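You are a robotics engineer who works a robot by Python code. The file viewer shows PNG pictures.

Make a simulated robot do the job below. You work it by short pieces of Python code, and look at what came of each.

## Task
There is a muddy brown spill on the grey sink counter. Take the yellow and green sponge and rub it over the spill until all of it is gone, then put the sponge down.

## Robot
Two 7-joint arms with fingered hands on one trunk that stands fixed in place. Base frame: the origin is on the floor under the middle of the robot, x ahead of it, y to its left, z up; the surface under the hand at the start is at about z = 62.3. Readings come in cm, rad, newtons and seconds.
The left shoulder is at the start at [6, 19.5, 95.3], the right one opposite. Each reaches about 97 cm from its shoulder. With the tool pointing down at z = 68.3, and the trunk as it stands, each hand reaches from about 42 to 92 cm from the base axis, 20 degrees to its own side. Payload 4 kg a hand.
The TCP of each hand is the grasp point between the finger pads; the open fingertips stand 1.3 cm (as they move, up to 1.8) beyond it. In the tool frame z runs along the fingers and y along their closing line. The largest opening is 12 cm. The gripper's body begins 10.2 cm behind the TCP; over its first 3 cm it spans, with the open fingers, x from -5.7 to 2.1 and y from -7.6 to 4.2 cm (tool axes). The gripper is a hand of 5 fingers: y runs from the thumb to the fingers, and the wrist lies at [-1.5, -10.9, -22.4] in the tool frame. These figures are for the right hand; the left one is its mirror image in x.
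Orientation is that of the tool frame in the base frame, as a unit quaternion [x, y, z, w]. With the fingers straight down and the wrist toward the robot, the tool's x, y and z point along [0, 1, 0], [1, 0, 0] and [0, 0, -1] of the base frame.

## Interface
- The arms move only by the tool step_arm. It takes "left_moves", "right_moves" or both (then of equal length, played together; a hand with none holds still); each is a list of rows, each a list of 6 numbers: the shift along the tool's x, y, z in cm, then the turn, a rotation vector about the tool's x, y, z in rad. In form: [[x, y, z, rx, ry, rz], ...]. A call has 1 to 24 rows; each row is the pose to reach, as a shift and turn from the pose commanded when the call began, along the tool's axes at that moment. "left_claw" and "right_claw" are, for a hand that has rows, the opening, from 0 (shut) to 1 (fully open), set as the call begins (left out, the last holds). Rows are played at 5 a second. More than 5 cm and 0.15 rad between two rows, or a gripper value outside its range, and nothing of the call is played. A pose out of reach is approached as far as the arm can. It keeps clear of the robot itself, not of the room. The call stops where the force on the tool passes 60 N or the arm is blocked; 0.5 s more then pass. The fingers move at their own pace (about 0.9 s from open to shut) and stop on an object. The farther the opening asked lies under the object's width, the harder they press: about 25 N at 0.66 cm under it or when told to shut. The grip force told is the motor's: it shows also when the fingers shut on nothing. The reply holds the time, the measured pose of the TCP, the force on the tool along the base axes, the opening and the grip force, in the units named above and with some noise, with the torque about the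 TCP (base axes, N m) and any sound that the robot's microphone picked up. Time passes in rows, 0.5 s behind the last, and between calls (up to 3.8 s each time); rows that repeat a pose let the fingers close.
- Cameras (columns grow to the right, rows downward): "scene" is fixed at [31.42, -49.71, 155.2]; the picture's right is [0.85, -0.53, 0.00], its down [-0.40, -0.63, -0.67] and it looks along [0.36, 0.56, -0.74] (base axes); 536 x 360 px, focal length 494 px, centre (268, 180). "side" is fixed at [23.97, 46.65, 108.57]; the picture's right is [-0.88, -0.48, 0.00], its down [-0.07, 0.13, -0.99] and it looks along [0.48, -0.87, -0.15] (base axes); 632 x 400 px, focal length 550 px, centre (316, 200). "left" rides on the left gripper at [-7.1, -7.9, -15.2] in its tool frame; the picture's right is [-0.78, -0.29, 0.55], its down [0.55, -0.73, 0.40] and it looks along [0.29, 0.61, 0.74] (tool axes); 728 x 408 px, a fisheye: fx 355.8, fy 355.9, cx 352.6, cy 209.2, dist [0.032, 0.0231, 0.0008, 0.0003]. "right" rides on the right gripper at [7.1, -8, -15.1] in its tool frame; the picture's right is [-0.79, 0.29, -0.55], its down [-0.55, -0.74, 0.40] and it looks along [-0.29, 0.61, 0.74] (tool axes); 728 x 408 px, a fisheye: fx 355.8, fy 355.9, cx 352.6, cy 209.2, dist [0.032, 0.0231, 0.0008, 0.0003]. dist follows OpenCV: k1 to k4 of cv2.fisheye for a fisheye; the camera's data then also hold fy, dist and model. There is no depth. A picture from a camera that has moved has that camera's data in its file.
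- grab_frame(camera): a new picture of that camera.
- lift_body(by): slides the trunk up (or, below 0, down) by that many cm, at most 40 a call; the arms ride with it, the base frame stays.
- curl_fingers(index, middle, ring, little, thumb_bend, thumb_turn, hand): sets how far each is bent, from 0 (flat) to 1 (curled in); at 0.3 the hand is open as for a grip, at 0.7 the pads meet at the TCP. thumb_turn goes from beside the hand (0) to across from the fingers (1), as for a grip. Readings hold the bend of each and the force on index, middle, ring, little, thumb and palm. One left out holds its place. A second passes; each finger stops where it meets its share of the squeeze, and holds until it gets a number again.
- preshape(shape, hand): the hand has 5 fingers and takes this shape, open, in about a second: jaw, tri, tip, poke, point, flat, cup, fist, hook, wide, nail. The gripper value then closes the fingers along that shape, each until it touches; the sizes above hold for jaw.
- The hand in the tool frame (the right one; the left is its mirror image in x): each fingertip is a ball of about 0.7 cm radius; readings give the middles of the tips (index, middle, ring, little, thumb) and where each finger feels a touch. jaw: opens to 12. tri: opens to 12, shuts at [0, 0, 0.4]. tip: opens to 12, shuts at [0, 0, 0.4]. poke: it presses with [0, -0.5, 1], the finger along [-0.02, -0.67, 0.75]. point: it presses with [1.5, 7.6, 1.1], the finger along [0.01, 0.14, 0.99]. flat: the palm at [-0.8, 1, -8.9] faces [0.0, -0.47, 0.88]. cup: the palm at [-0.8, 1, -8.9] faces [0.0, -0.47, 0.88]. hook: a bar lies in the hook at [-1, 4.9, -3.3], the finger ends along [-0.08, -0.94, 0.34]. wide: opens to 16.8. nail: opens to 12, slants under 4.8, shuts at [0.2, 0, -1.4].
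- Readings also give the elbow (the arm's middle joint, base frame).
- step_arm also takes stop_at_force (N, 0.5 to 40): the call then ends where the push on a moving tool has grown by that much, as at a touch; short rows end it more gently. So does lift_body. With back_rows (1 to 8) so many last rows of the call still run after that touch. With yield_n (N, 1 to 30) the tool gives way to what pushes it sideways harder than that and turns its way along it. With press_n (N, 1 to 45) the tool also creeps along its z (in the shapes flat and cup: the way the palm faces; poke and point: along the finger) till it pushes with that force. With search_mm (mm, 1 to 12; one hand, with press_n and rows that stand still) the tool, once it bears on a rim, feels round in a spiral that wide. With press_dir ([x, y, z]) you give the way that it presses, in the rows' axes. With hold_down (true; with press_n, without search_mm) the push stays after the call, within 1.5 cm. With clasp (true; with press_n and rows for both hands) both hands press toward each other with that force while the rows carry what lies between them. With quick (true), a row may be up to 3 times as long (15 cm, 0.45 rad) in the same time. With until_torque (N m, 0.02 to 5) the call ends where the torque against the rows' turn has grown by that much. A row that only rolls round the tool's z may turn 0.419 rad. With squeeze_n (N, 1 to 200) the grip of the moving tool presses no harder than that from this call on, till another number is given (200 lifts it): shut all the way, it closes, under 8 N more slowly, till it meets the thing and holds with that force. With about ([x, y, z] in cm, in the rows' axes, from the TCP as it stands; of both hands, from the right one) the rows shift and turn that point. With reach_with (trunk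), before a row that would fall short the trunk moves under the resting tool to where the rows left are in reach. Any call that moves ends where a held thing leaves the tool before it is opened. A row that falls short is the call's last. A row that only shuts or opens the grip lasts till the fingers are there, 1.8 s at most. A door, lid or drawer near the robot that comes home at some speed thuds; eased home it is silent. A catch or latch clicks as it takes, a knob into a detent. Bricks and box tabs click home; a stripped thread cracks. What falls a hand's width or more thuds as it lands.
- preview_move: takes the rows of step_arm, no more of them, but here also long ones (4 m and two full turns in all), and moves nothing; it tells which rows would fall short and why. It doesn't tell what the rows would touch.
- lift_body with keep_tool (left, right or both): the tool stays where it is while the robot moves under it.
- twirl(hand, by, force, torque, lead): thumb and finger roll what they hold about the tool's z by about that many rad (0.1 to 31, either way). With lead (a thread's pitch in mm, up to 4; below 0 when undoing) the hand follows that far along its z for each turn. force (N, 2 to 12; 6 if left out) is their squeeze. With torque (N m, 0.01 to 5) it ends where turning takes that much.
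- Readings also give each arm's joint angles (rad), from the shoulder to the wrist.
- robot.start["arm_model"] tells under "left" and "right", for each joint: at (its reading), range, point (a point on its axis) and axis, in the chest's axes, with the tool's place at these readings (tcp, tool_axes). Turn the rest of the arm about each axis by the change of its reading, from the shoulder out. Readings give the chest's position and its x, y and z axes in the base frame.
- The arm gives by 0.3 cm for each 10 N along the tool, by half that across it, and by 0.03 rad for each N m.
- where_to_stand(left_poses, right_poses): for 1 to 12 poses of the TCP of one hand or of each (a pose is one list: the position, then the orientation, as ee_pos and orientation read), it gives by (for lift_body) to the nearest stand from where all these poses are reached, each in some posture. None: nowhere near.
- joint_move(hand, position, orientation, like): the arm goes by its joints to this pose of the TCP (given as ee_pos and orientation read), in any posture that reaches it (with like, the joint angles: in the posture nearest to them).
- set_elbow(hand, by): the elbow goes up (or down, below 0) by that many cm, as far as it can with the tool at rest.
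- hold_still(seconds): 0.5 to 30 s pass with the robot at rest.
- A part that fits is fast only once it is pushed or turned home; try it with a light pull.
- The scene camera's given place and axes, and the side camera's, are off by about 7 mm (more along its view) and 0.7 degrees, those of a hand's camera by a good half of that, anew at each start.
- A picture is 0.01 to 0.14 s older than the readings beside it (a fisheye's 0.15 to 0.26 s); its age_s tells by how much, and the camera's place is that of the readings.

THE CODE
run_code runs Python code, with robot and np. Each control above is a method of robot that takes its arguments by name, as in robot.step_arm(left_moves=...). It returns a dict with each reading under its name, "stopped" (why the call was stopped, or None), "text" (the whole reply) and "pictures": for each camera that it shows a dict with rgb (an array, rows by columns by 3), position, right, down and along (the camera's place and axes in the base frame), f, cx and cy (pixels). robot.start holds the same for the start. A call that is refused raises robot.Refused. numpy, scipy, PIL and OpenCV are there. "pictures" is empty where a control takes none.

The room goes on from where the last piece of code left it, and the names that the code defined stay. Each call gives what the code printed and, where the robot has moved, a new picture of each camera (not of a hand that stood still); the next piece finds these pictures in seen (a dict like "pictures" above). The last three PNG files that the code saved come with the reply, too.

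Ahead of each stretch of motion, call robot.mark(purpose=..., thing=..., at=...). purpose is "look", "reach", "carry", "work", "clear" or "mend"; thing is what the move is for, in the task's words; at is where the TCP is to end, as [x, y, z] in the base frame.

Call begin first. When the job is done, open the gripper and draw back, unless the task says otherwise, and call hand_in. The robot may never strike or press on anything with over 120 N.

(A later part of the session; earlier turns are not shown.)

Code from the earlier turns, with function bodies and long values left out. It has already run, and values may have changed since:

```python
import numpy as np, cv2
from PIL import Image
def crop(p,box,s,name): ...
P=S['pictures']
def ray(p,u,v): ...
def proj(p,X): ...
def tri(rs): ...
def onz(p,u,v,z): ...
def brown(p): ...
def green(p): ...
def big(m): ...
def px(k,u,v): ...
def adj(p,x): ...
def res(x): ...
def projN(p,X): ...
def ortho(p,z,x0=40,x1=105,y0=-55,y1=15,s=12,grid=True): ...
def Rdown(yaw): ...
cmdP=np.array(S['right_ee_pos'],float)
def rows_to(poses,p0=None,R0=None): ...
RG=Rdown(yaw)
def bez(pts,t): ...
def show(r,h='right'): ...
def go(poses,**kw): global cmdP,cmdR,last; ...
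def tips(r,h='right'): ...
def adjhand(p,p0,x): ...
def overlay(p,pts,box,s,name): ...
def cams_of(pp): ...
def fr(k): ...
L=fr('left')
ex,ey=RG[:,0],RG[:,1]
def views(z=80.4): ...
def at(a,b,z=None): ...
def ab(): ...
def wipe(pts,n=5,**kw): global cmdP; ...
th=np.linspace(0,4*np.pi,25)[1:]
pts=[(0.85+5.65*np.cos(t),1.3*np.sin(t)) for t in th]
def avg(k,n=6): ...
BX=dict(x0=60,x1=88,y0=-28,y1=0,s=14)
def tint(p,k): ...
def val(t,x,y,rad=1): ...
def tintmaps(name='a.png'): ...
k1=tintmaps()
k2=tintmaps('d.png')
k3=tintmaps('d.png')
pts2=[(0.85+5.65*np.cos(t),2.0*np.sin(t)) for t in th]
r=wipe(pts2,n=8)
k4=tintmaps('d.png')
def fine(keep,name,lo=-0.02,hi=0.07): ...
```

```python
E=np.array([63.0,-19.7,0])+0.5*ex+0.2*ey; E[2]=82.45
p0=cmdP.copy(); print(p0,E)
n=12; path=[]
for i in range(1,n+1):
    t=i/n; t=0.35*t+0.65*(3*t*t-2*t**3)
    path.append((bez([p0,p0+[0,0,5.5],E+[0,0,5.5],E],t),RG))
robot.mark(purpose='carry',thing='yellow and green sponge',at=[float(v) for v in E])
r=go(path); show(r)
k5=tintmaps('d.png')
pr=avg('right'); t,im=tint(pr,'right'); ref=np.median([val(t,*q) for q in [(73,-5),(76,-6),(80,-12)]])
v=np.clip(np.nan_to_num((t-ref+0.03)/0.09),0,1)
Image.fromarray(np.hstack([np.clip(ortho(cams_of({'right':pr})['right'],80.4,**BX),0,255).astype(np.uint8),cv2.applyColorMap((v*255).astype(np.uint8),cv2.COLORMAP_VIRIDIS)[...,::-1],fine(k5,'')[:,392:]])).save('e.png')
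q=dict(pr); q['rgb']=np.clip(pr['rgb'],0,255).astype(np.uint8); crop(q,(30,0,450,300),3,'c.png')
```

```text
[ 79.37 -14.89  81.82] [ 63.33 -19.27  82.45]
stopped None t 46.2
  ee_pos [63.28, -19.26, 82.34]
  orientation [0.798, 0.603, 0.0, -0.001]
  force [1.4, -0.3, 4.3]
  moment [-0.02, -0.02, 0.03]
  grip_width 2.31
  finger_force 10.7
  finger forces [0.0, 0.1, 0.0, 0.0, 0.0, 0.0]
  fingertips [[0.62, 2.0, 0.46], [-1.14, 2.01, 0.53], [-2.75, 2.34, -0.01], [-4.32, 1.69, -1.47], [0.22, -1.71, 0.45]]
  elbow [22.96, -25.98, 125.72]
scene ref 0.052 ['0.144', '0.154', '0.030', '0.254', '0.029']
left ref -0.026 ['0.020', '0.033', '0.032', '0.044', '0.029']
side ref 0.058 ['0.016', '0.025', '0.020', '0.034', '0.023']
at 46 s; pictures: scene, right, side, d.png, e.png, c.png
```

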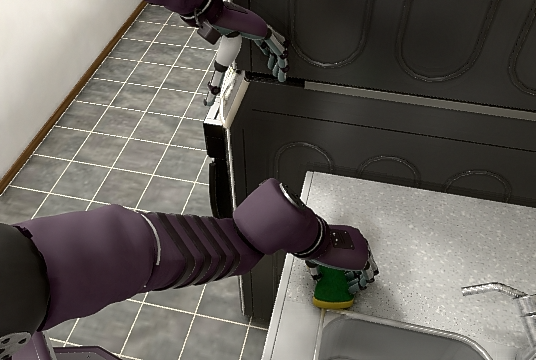

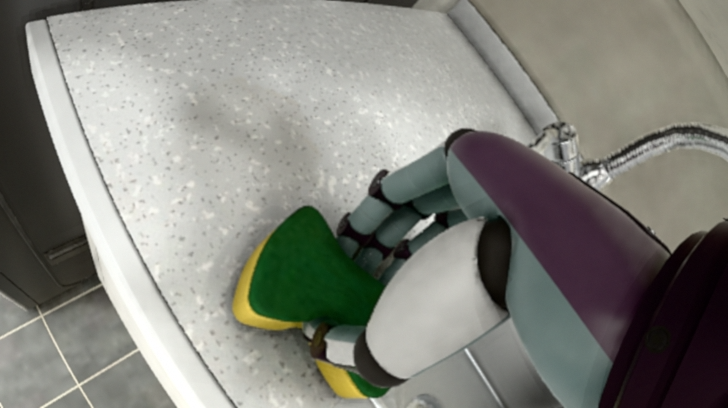

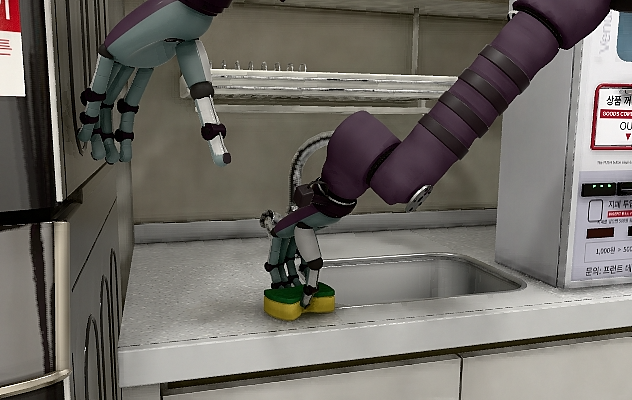

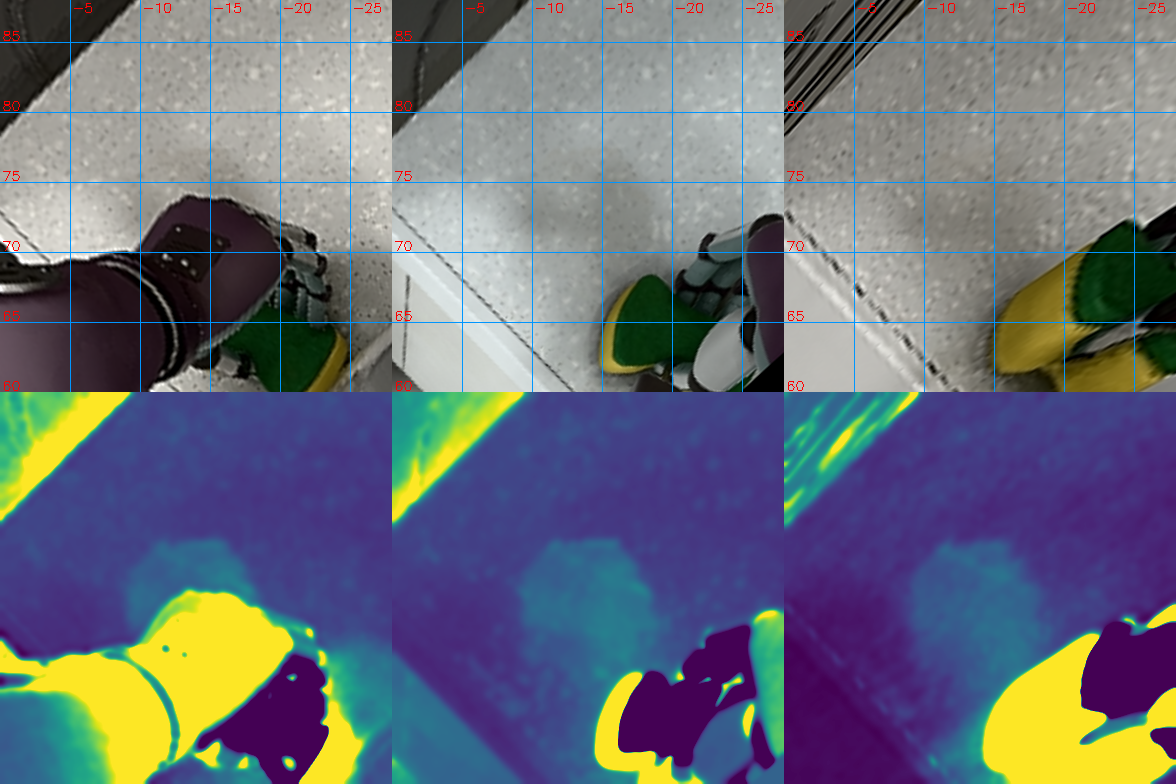

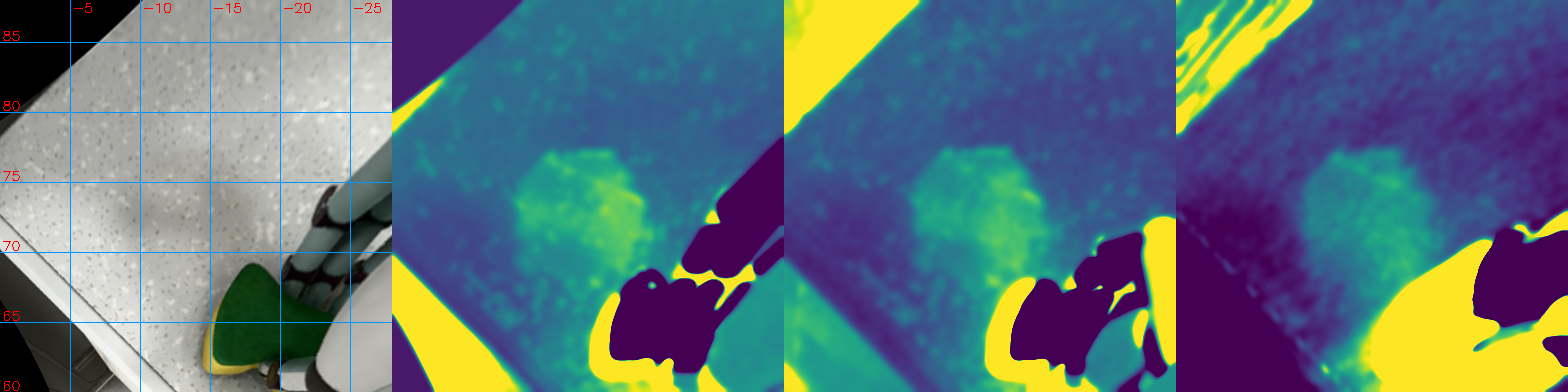

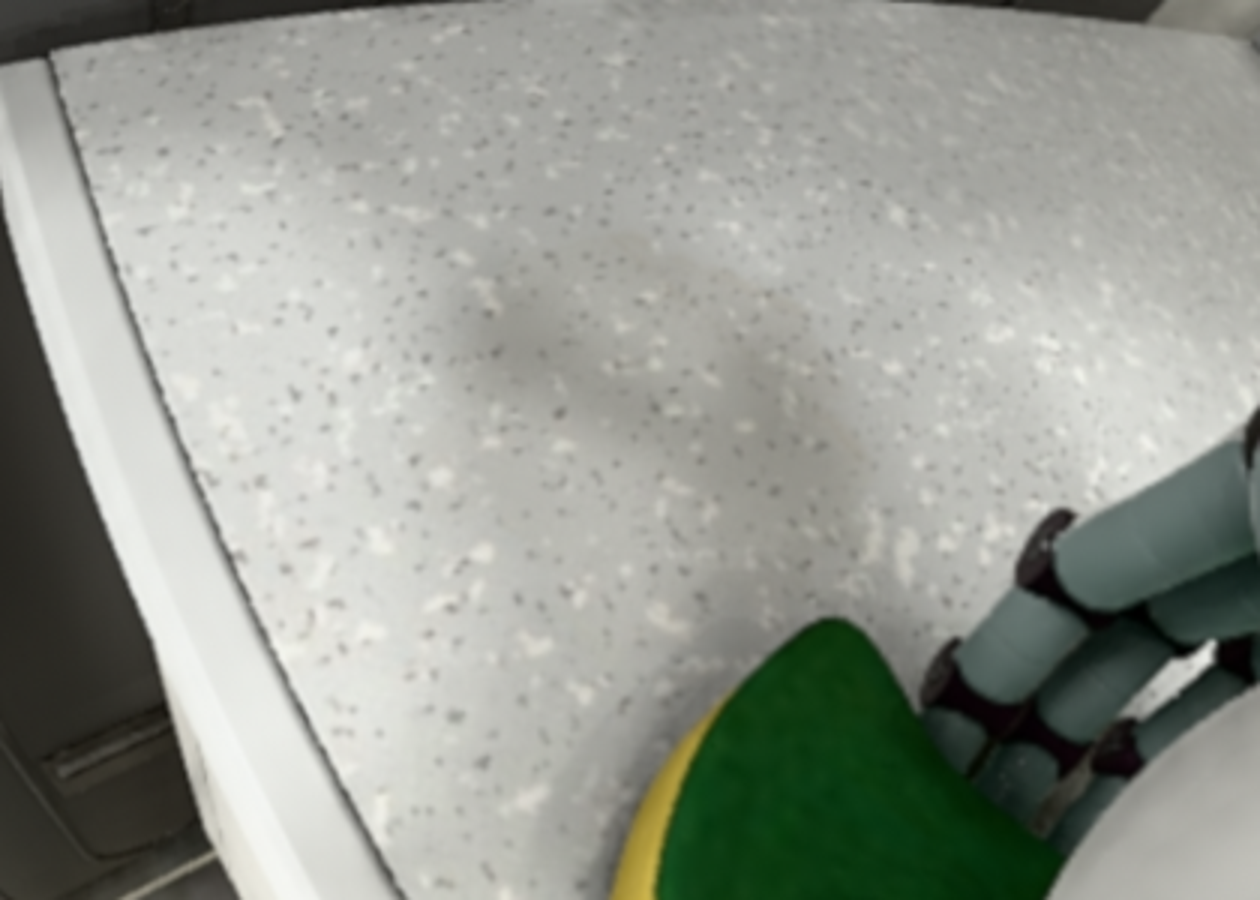

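```python
s=BX['s']
def omask(p,k):
    c=cams_of({k:p})[k]; q=dict(c); q['rgb']=brown(p)*255
    m=ortho(q,80.4,grid=False,**BX)>127
    n_,lab,st,_=cv2.connectedComponentsWithStats(m.astype(np.uint8)); i=lab[int((88-72.7)*s),int(13.5*s)]
    m=(lab==i).astype(np.uint8); return cv2.morphologyEx(m,cv2.MORPH_CLOSE,np.ones((7,7),np.uint8))
m_s=omask(P['left'],'left'); m_i=omask(L,'left')
def sd(m): return (cv2.distanceTransform(1-m,cv2.DIST_L2,5)-cv2.distanceTransform(m,cv2.DIST_L2,5))/s
d_s,d_i=sd(m_s),sd(m_i)
xs=88-np.arange(m_s.shape[0])/s; ys=0-np.arange(m_s.shape[1])/s; Xg,Yg=np.meshgrid(xs,ys,indexing='ij')
sect=(Yg>-12)&(Xg<73.5)
for nm,kk in zip(['k1','k2','k3','k4','k5'],[k1,k2,k3,k4,k5]):
    o=[]
    for k in ['scene','left']:
        t,im=tint(kk[k],k)
        ins=np.median(t[sect&(d_s<-0.4)&(d_s>-1.2)]); out=np.median(t[sect&(d_i>0.4)&(d_i<1.2)])
        lob=np.median(t[sect&(d_i<-0.15)&(d_s>0.1)]) if (sect&(d_i<-0.15)&(d_s>0.1)).any() else np.nan
        o.append('%s step %.4f lobes %.4f'%(k,ins-out,lob-out))
    print(nm,o)
t,im=tint(P['left'],'left'); print('start',val(t,72.5,-13.5), im[int((88-72.5)*s),int(13.5*s)])
pl=avg('left',12); pr=avg('right',12); outs=[]
for p,k in [(pl,'left'),(pr,'right')]:
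    t,im=tint(p,k); ref=np.median(t[(d_i>0.7)&(d_i<2)&(Xg>70)])
    v=np.clip(np.nan_to_num((t-ref+0.015)/0.06),0,1); c=np.ascontiguousarray(cv2.applyColorMap((v*255).astype(np.uint8),cv2.COLORMAP_VIRIDIS)[...,::-1])
    c=cv2.resize(c,None,fx=2,fy=2); c0=c.copy()
    for m,col in [(m_s,(255,0,0)),(m_i,(255,255,255))]:
        cv2.drawContours(c,[big(cv2.resize(m,None,fx=2,fy=2))],-1,col,1)
    outs.append(np.vstack([c0[200:660,150:650],c[200:660,150:650]]))
Image.fromarray(np.hstack(outs)).save('a.png')
```

```text
k1 ['scene step 0.0792 lobes 0.0704', 'left step 0.0863 lobes 0.0742']
k2 ['scene step 0.0509 lobes 0.0445', 'left step 0.0569 lobes 0.0486']
k3 ['scene step 0.0166 lobes 0.0109', 'left step 0.0216 lobes 0.0152']
k4 ['scene step 0.0181 lobes 0.0115', 'left step 0.0190 lobes 0.0144']
k5 ['scene step 0.0019 lobes 0.1950', 'left step 0.0206 lobes 0.0145']
start 1.7605578899383545 [91.48 58.53 14.6 ]
at 46 s; pictures: a.png
```

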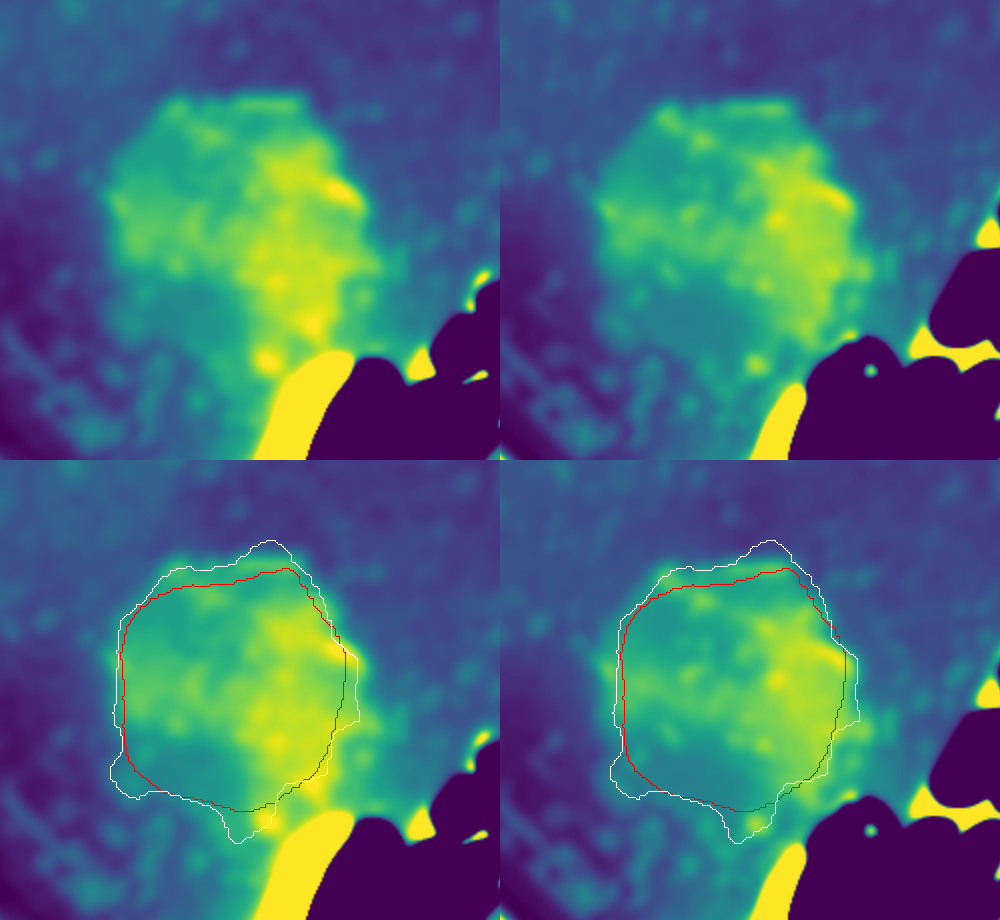

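```python
def level(p,k):
    t,im=tint(p,k); lum=np.log(im.mean(-1)+1); o=[]
    for sec in [(Yg>-12)&(Xg<73.5),(Yg>-13.5)&(Xg>73.5),(Yg<-13.5)&(Xg>73)]:
        o.append(np.median(t[sec&(d_s<-0.3)&(d_s>-1.2)])-np.median(t[sec&(d_i>0.5)&(d_i<1.3)]))
    return np.round(np.array(o)*1000,1)
print('before',level(pl,'left'),level(pr,'right'))
r=robot.hold_still(seconds=8)
pl2=avg('left',12); pr2=avg('right',12)
print('after',r['t'],level(pl2,'left'),level(pr2,'right'))
def tm(p,k):
    t,im=tint(p,k); ref=np.median(t[(d_i>0.7)&(d_i<2)&(Xg>70)])
    v=np.clip(np.nan_to_num((t-ref+0.015)/0.06),0,1); return cv2.applyColorMap((v*255).astype(np.uint8),cv2.COLORMAP_VIRIDIS)[...,::-1]
Image.fromarray(np.vstack([np.hstack([tm(pl,'left'),tm(pr,'right')]),np.hstack([tm(pl2,'left'),tm(pr2,'right')])])).save('a.png')
```

```text
before [20.2 21.7 33.3] [16.8 19.8 28.9]
after 54.2 [7.7 1.3 9.7] [6.2 1.3 6. ]
at 54 s; pictures: scene, side, a.png
```

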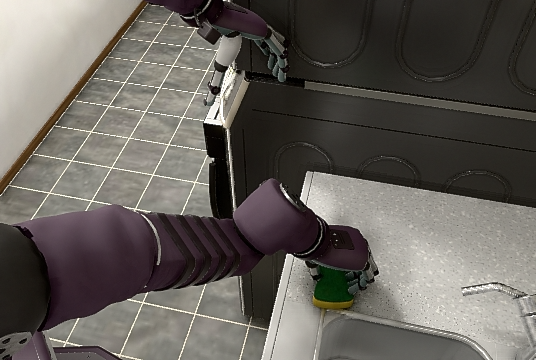

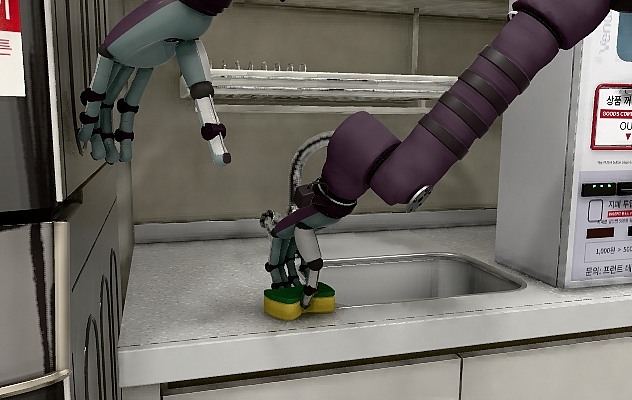

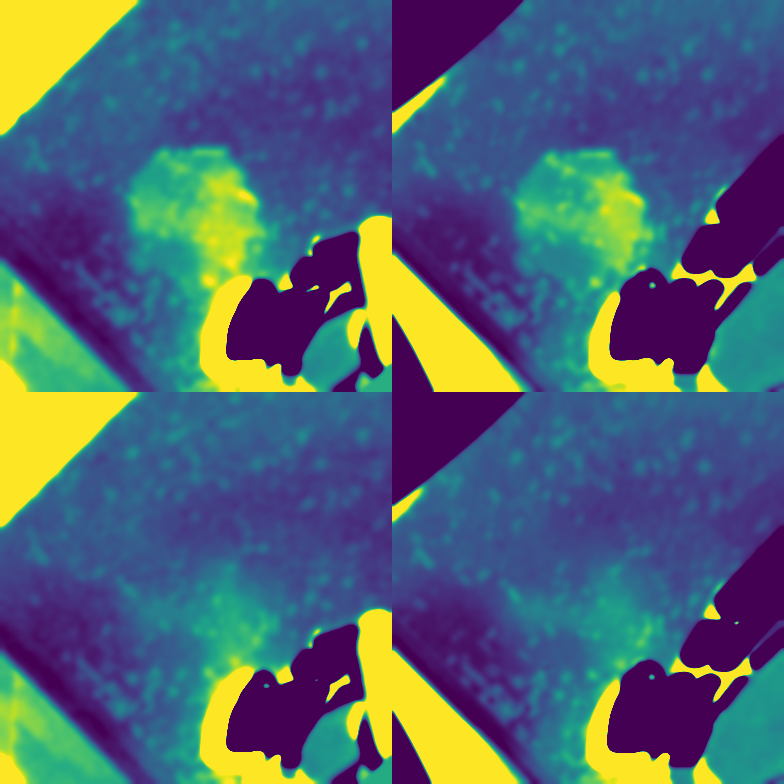

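```python
p0=cmdP.copy(); E=p0+np.array([-9,-3,16.])
n=10; path=[(p0,RG),(p0+[0,0,0.1],RG),(p0+[0,0,0.25],RG),(p0+[0,0,0.5],RG)]
q0=p0+[0,0,0.5]
for i in range(1,n+1):
    t=i/n; t=0.4*t+0.6*(3*t*t-2*t**3)
    path.append((bez([q0,q0+[0,0,8],E+[3,1,-3],E],t),RG))
robot.mark(purpose='clear',thing='yellow and green sponge',at=[float(v) for v in E])
r=go(path,right_claw=0.9); show(r)
print([l for l in r['text'].split('\n') if not l.startswith(('left','right_'))])
k6=tintmaps('d.png')
crop(fr('left'),(440,60,728,300),4,'b.png'); crop(fr('side'),(130,230,400,370),4,'a.png')
```

```text
stopped None t 58.1
  ee_pos [54.34, -22.35, 98.18]
  orientation [0.798, 0.603, 0.001, 0.002]
  force [0.3, -0.4, 0.1]
  moment [0.03, -0.03, -0.03]
  grip_width 10.45
  finger_force 0.0
  finger forces [0.0, 0.0, 0.0, 0.0, 0.0, 0.1]
  fingertips [[0.65, 6.06, 0.36], [-1.04, 6.11, 0.47], [-2.88, 6.13, 0.0], [-4.29, 6.24, -1.45], [-0.06, -6.2, 0.31]]
  elbow [9.0, -31.01, 128.75]
['t: 58.1', "right joints allow a turn about the tool's z of: [2.443, -2.967]", 'trunk travel left (down, up): [-37.5, 21.5]', 'chest position: [0.05, -0.01, 95.26]', 'chest axes: [[1.0, 0.0, -0.0016], [0.0, 1.0, 0.0002], [0.0016, -0.0002, 1.0]]']
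scene ref 0.117 ['0.084', '0.108', '0.117', '0.011', '-0.050']
left ref -0.025 ['0.006', '0.006', '0.004', '0.017', '0.006']
side ref 0.057 ['-0.004', '0.001', '-0.005', '0.008', '-0.001']
at 58 s; pictures: scene, right, side, d.png, b.png, a.png
```

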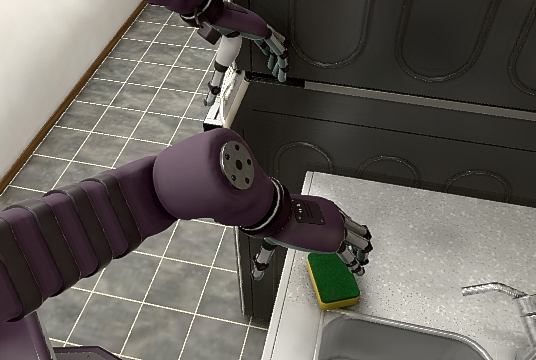

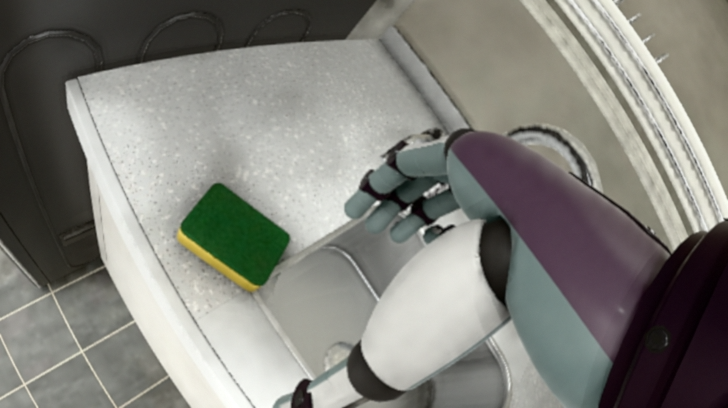

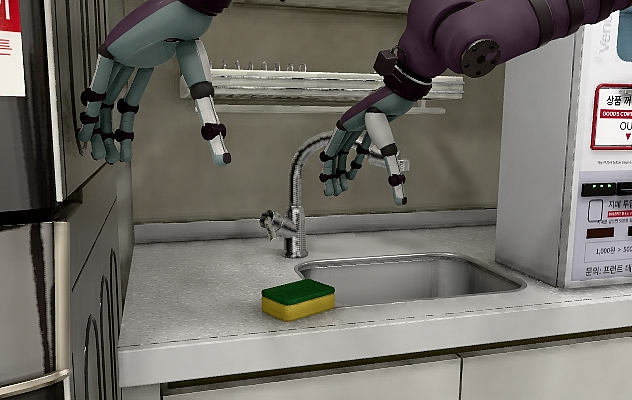

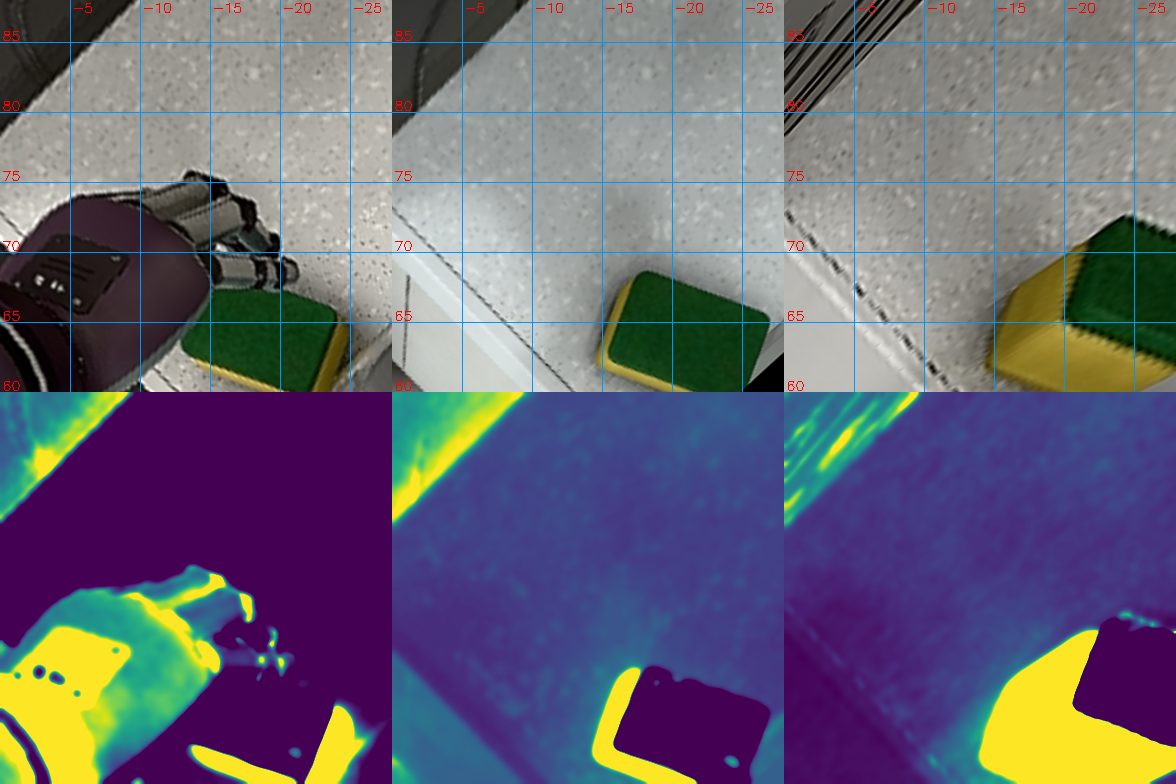

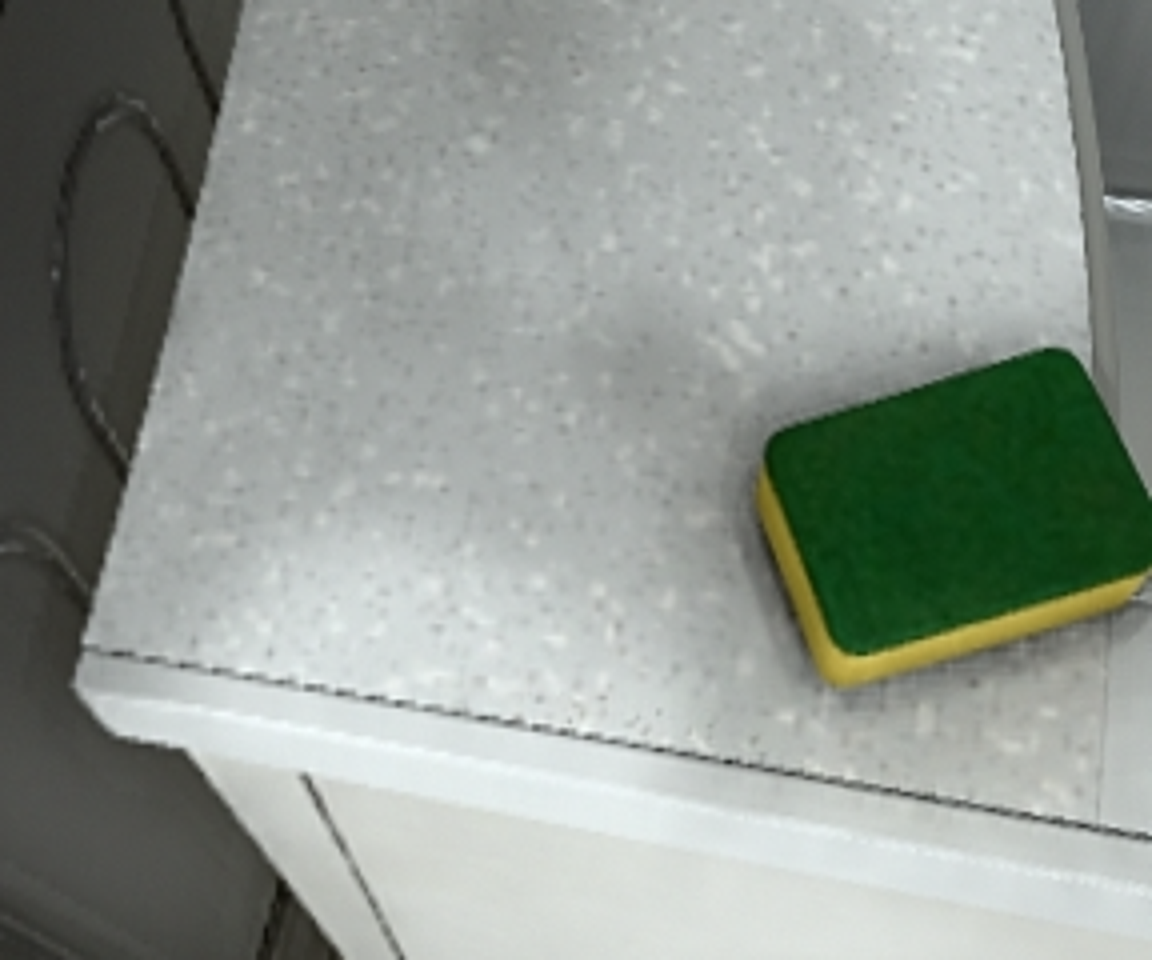

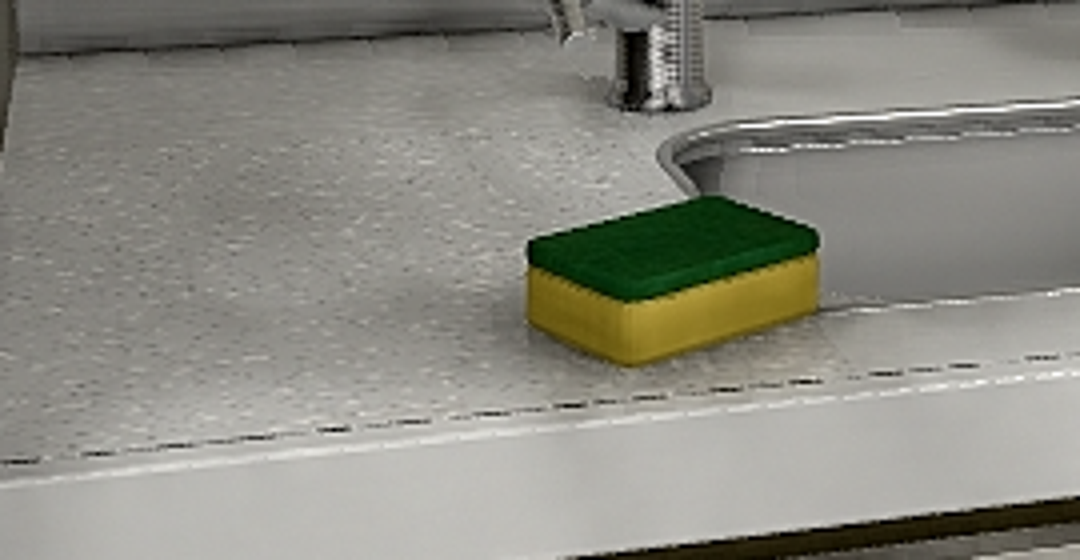

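Request:
hand_in()

```text
Handed in.
```

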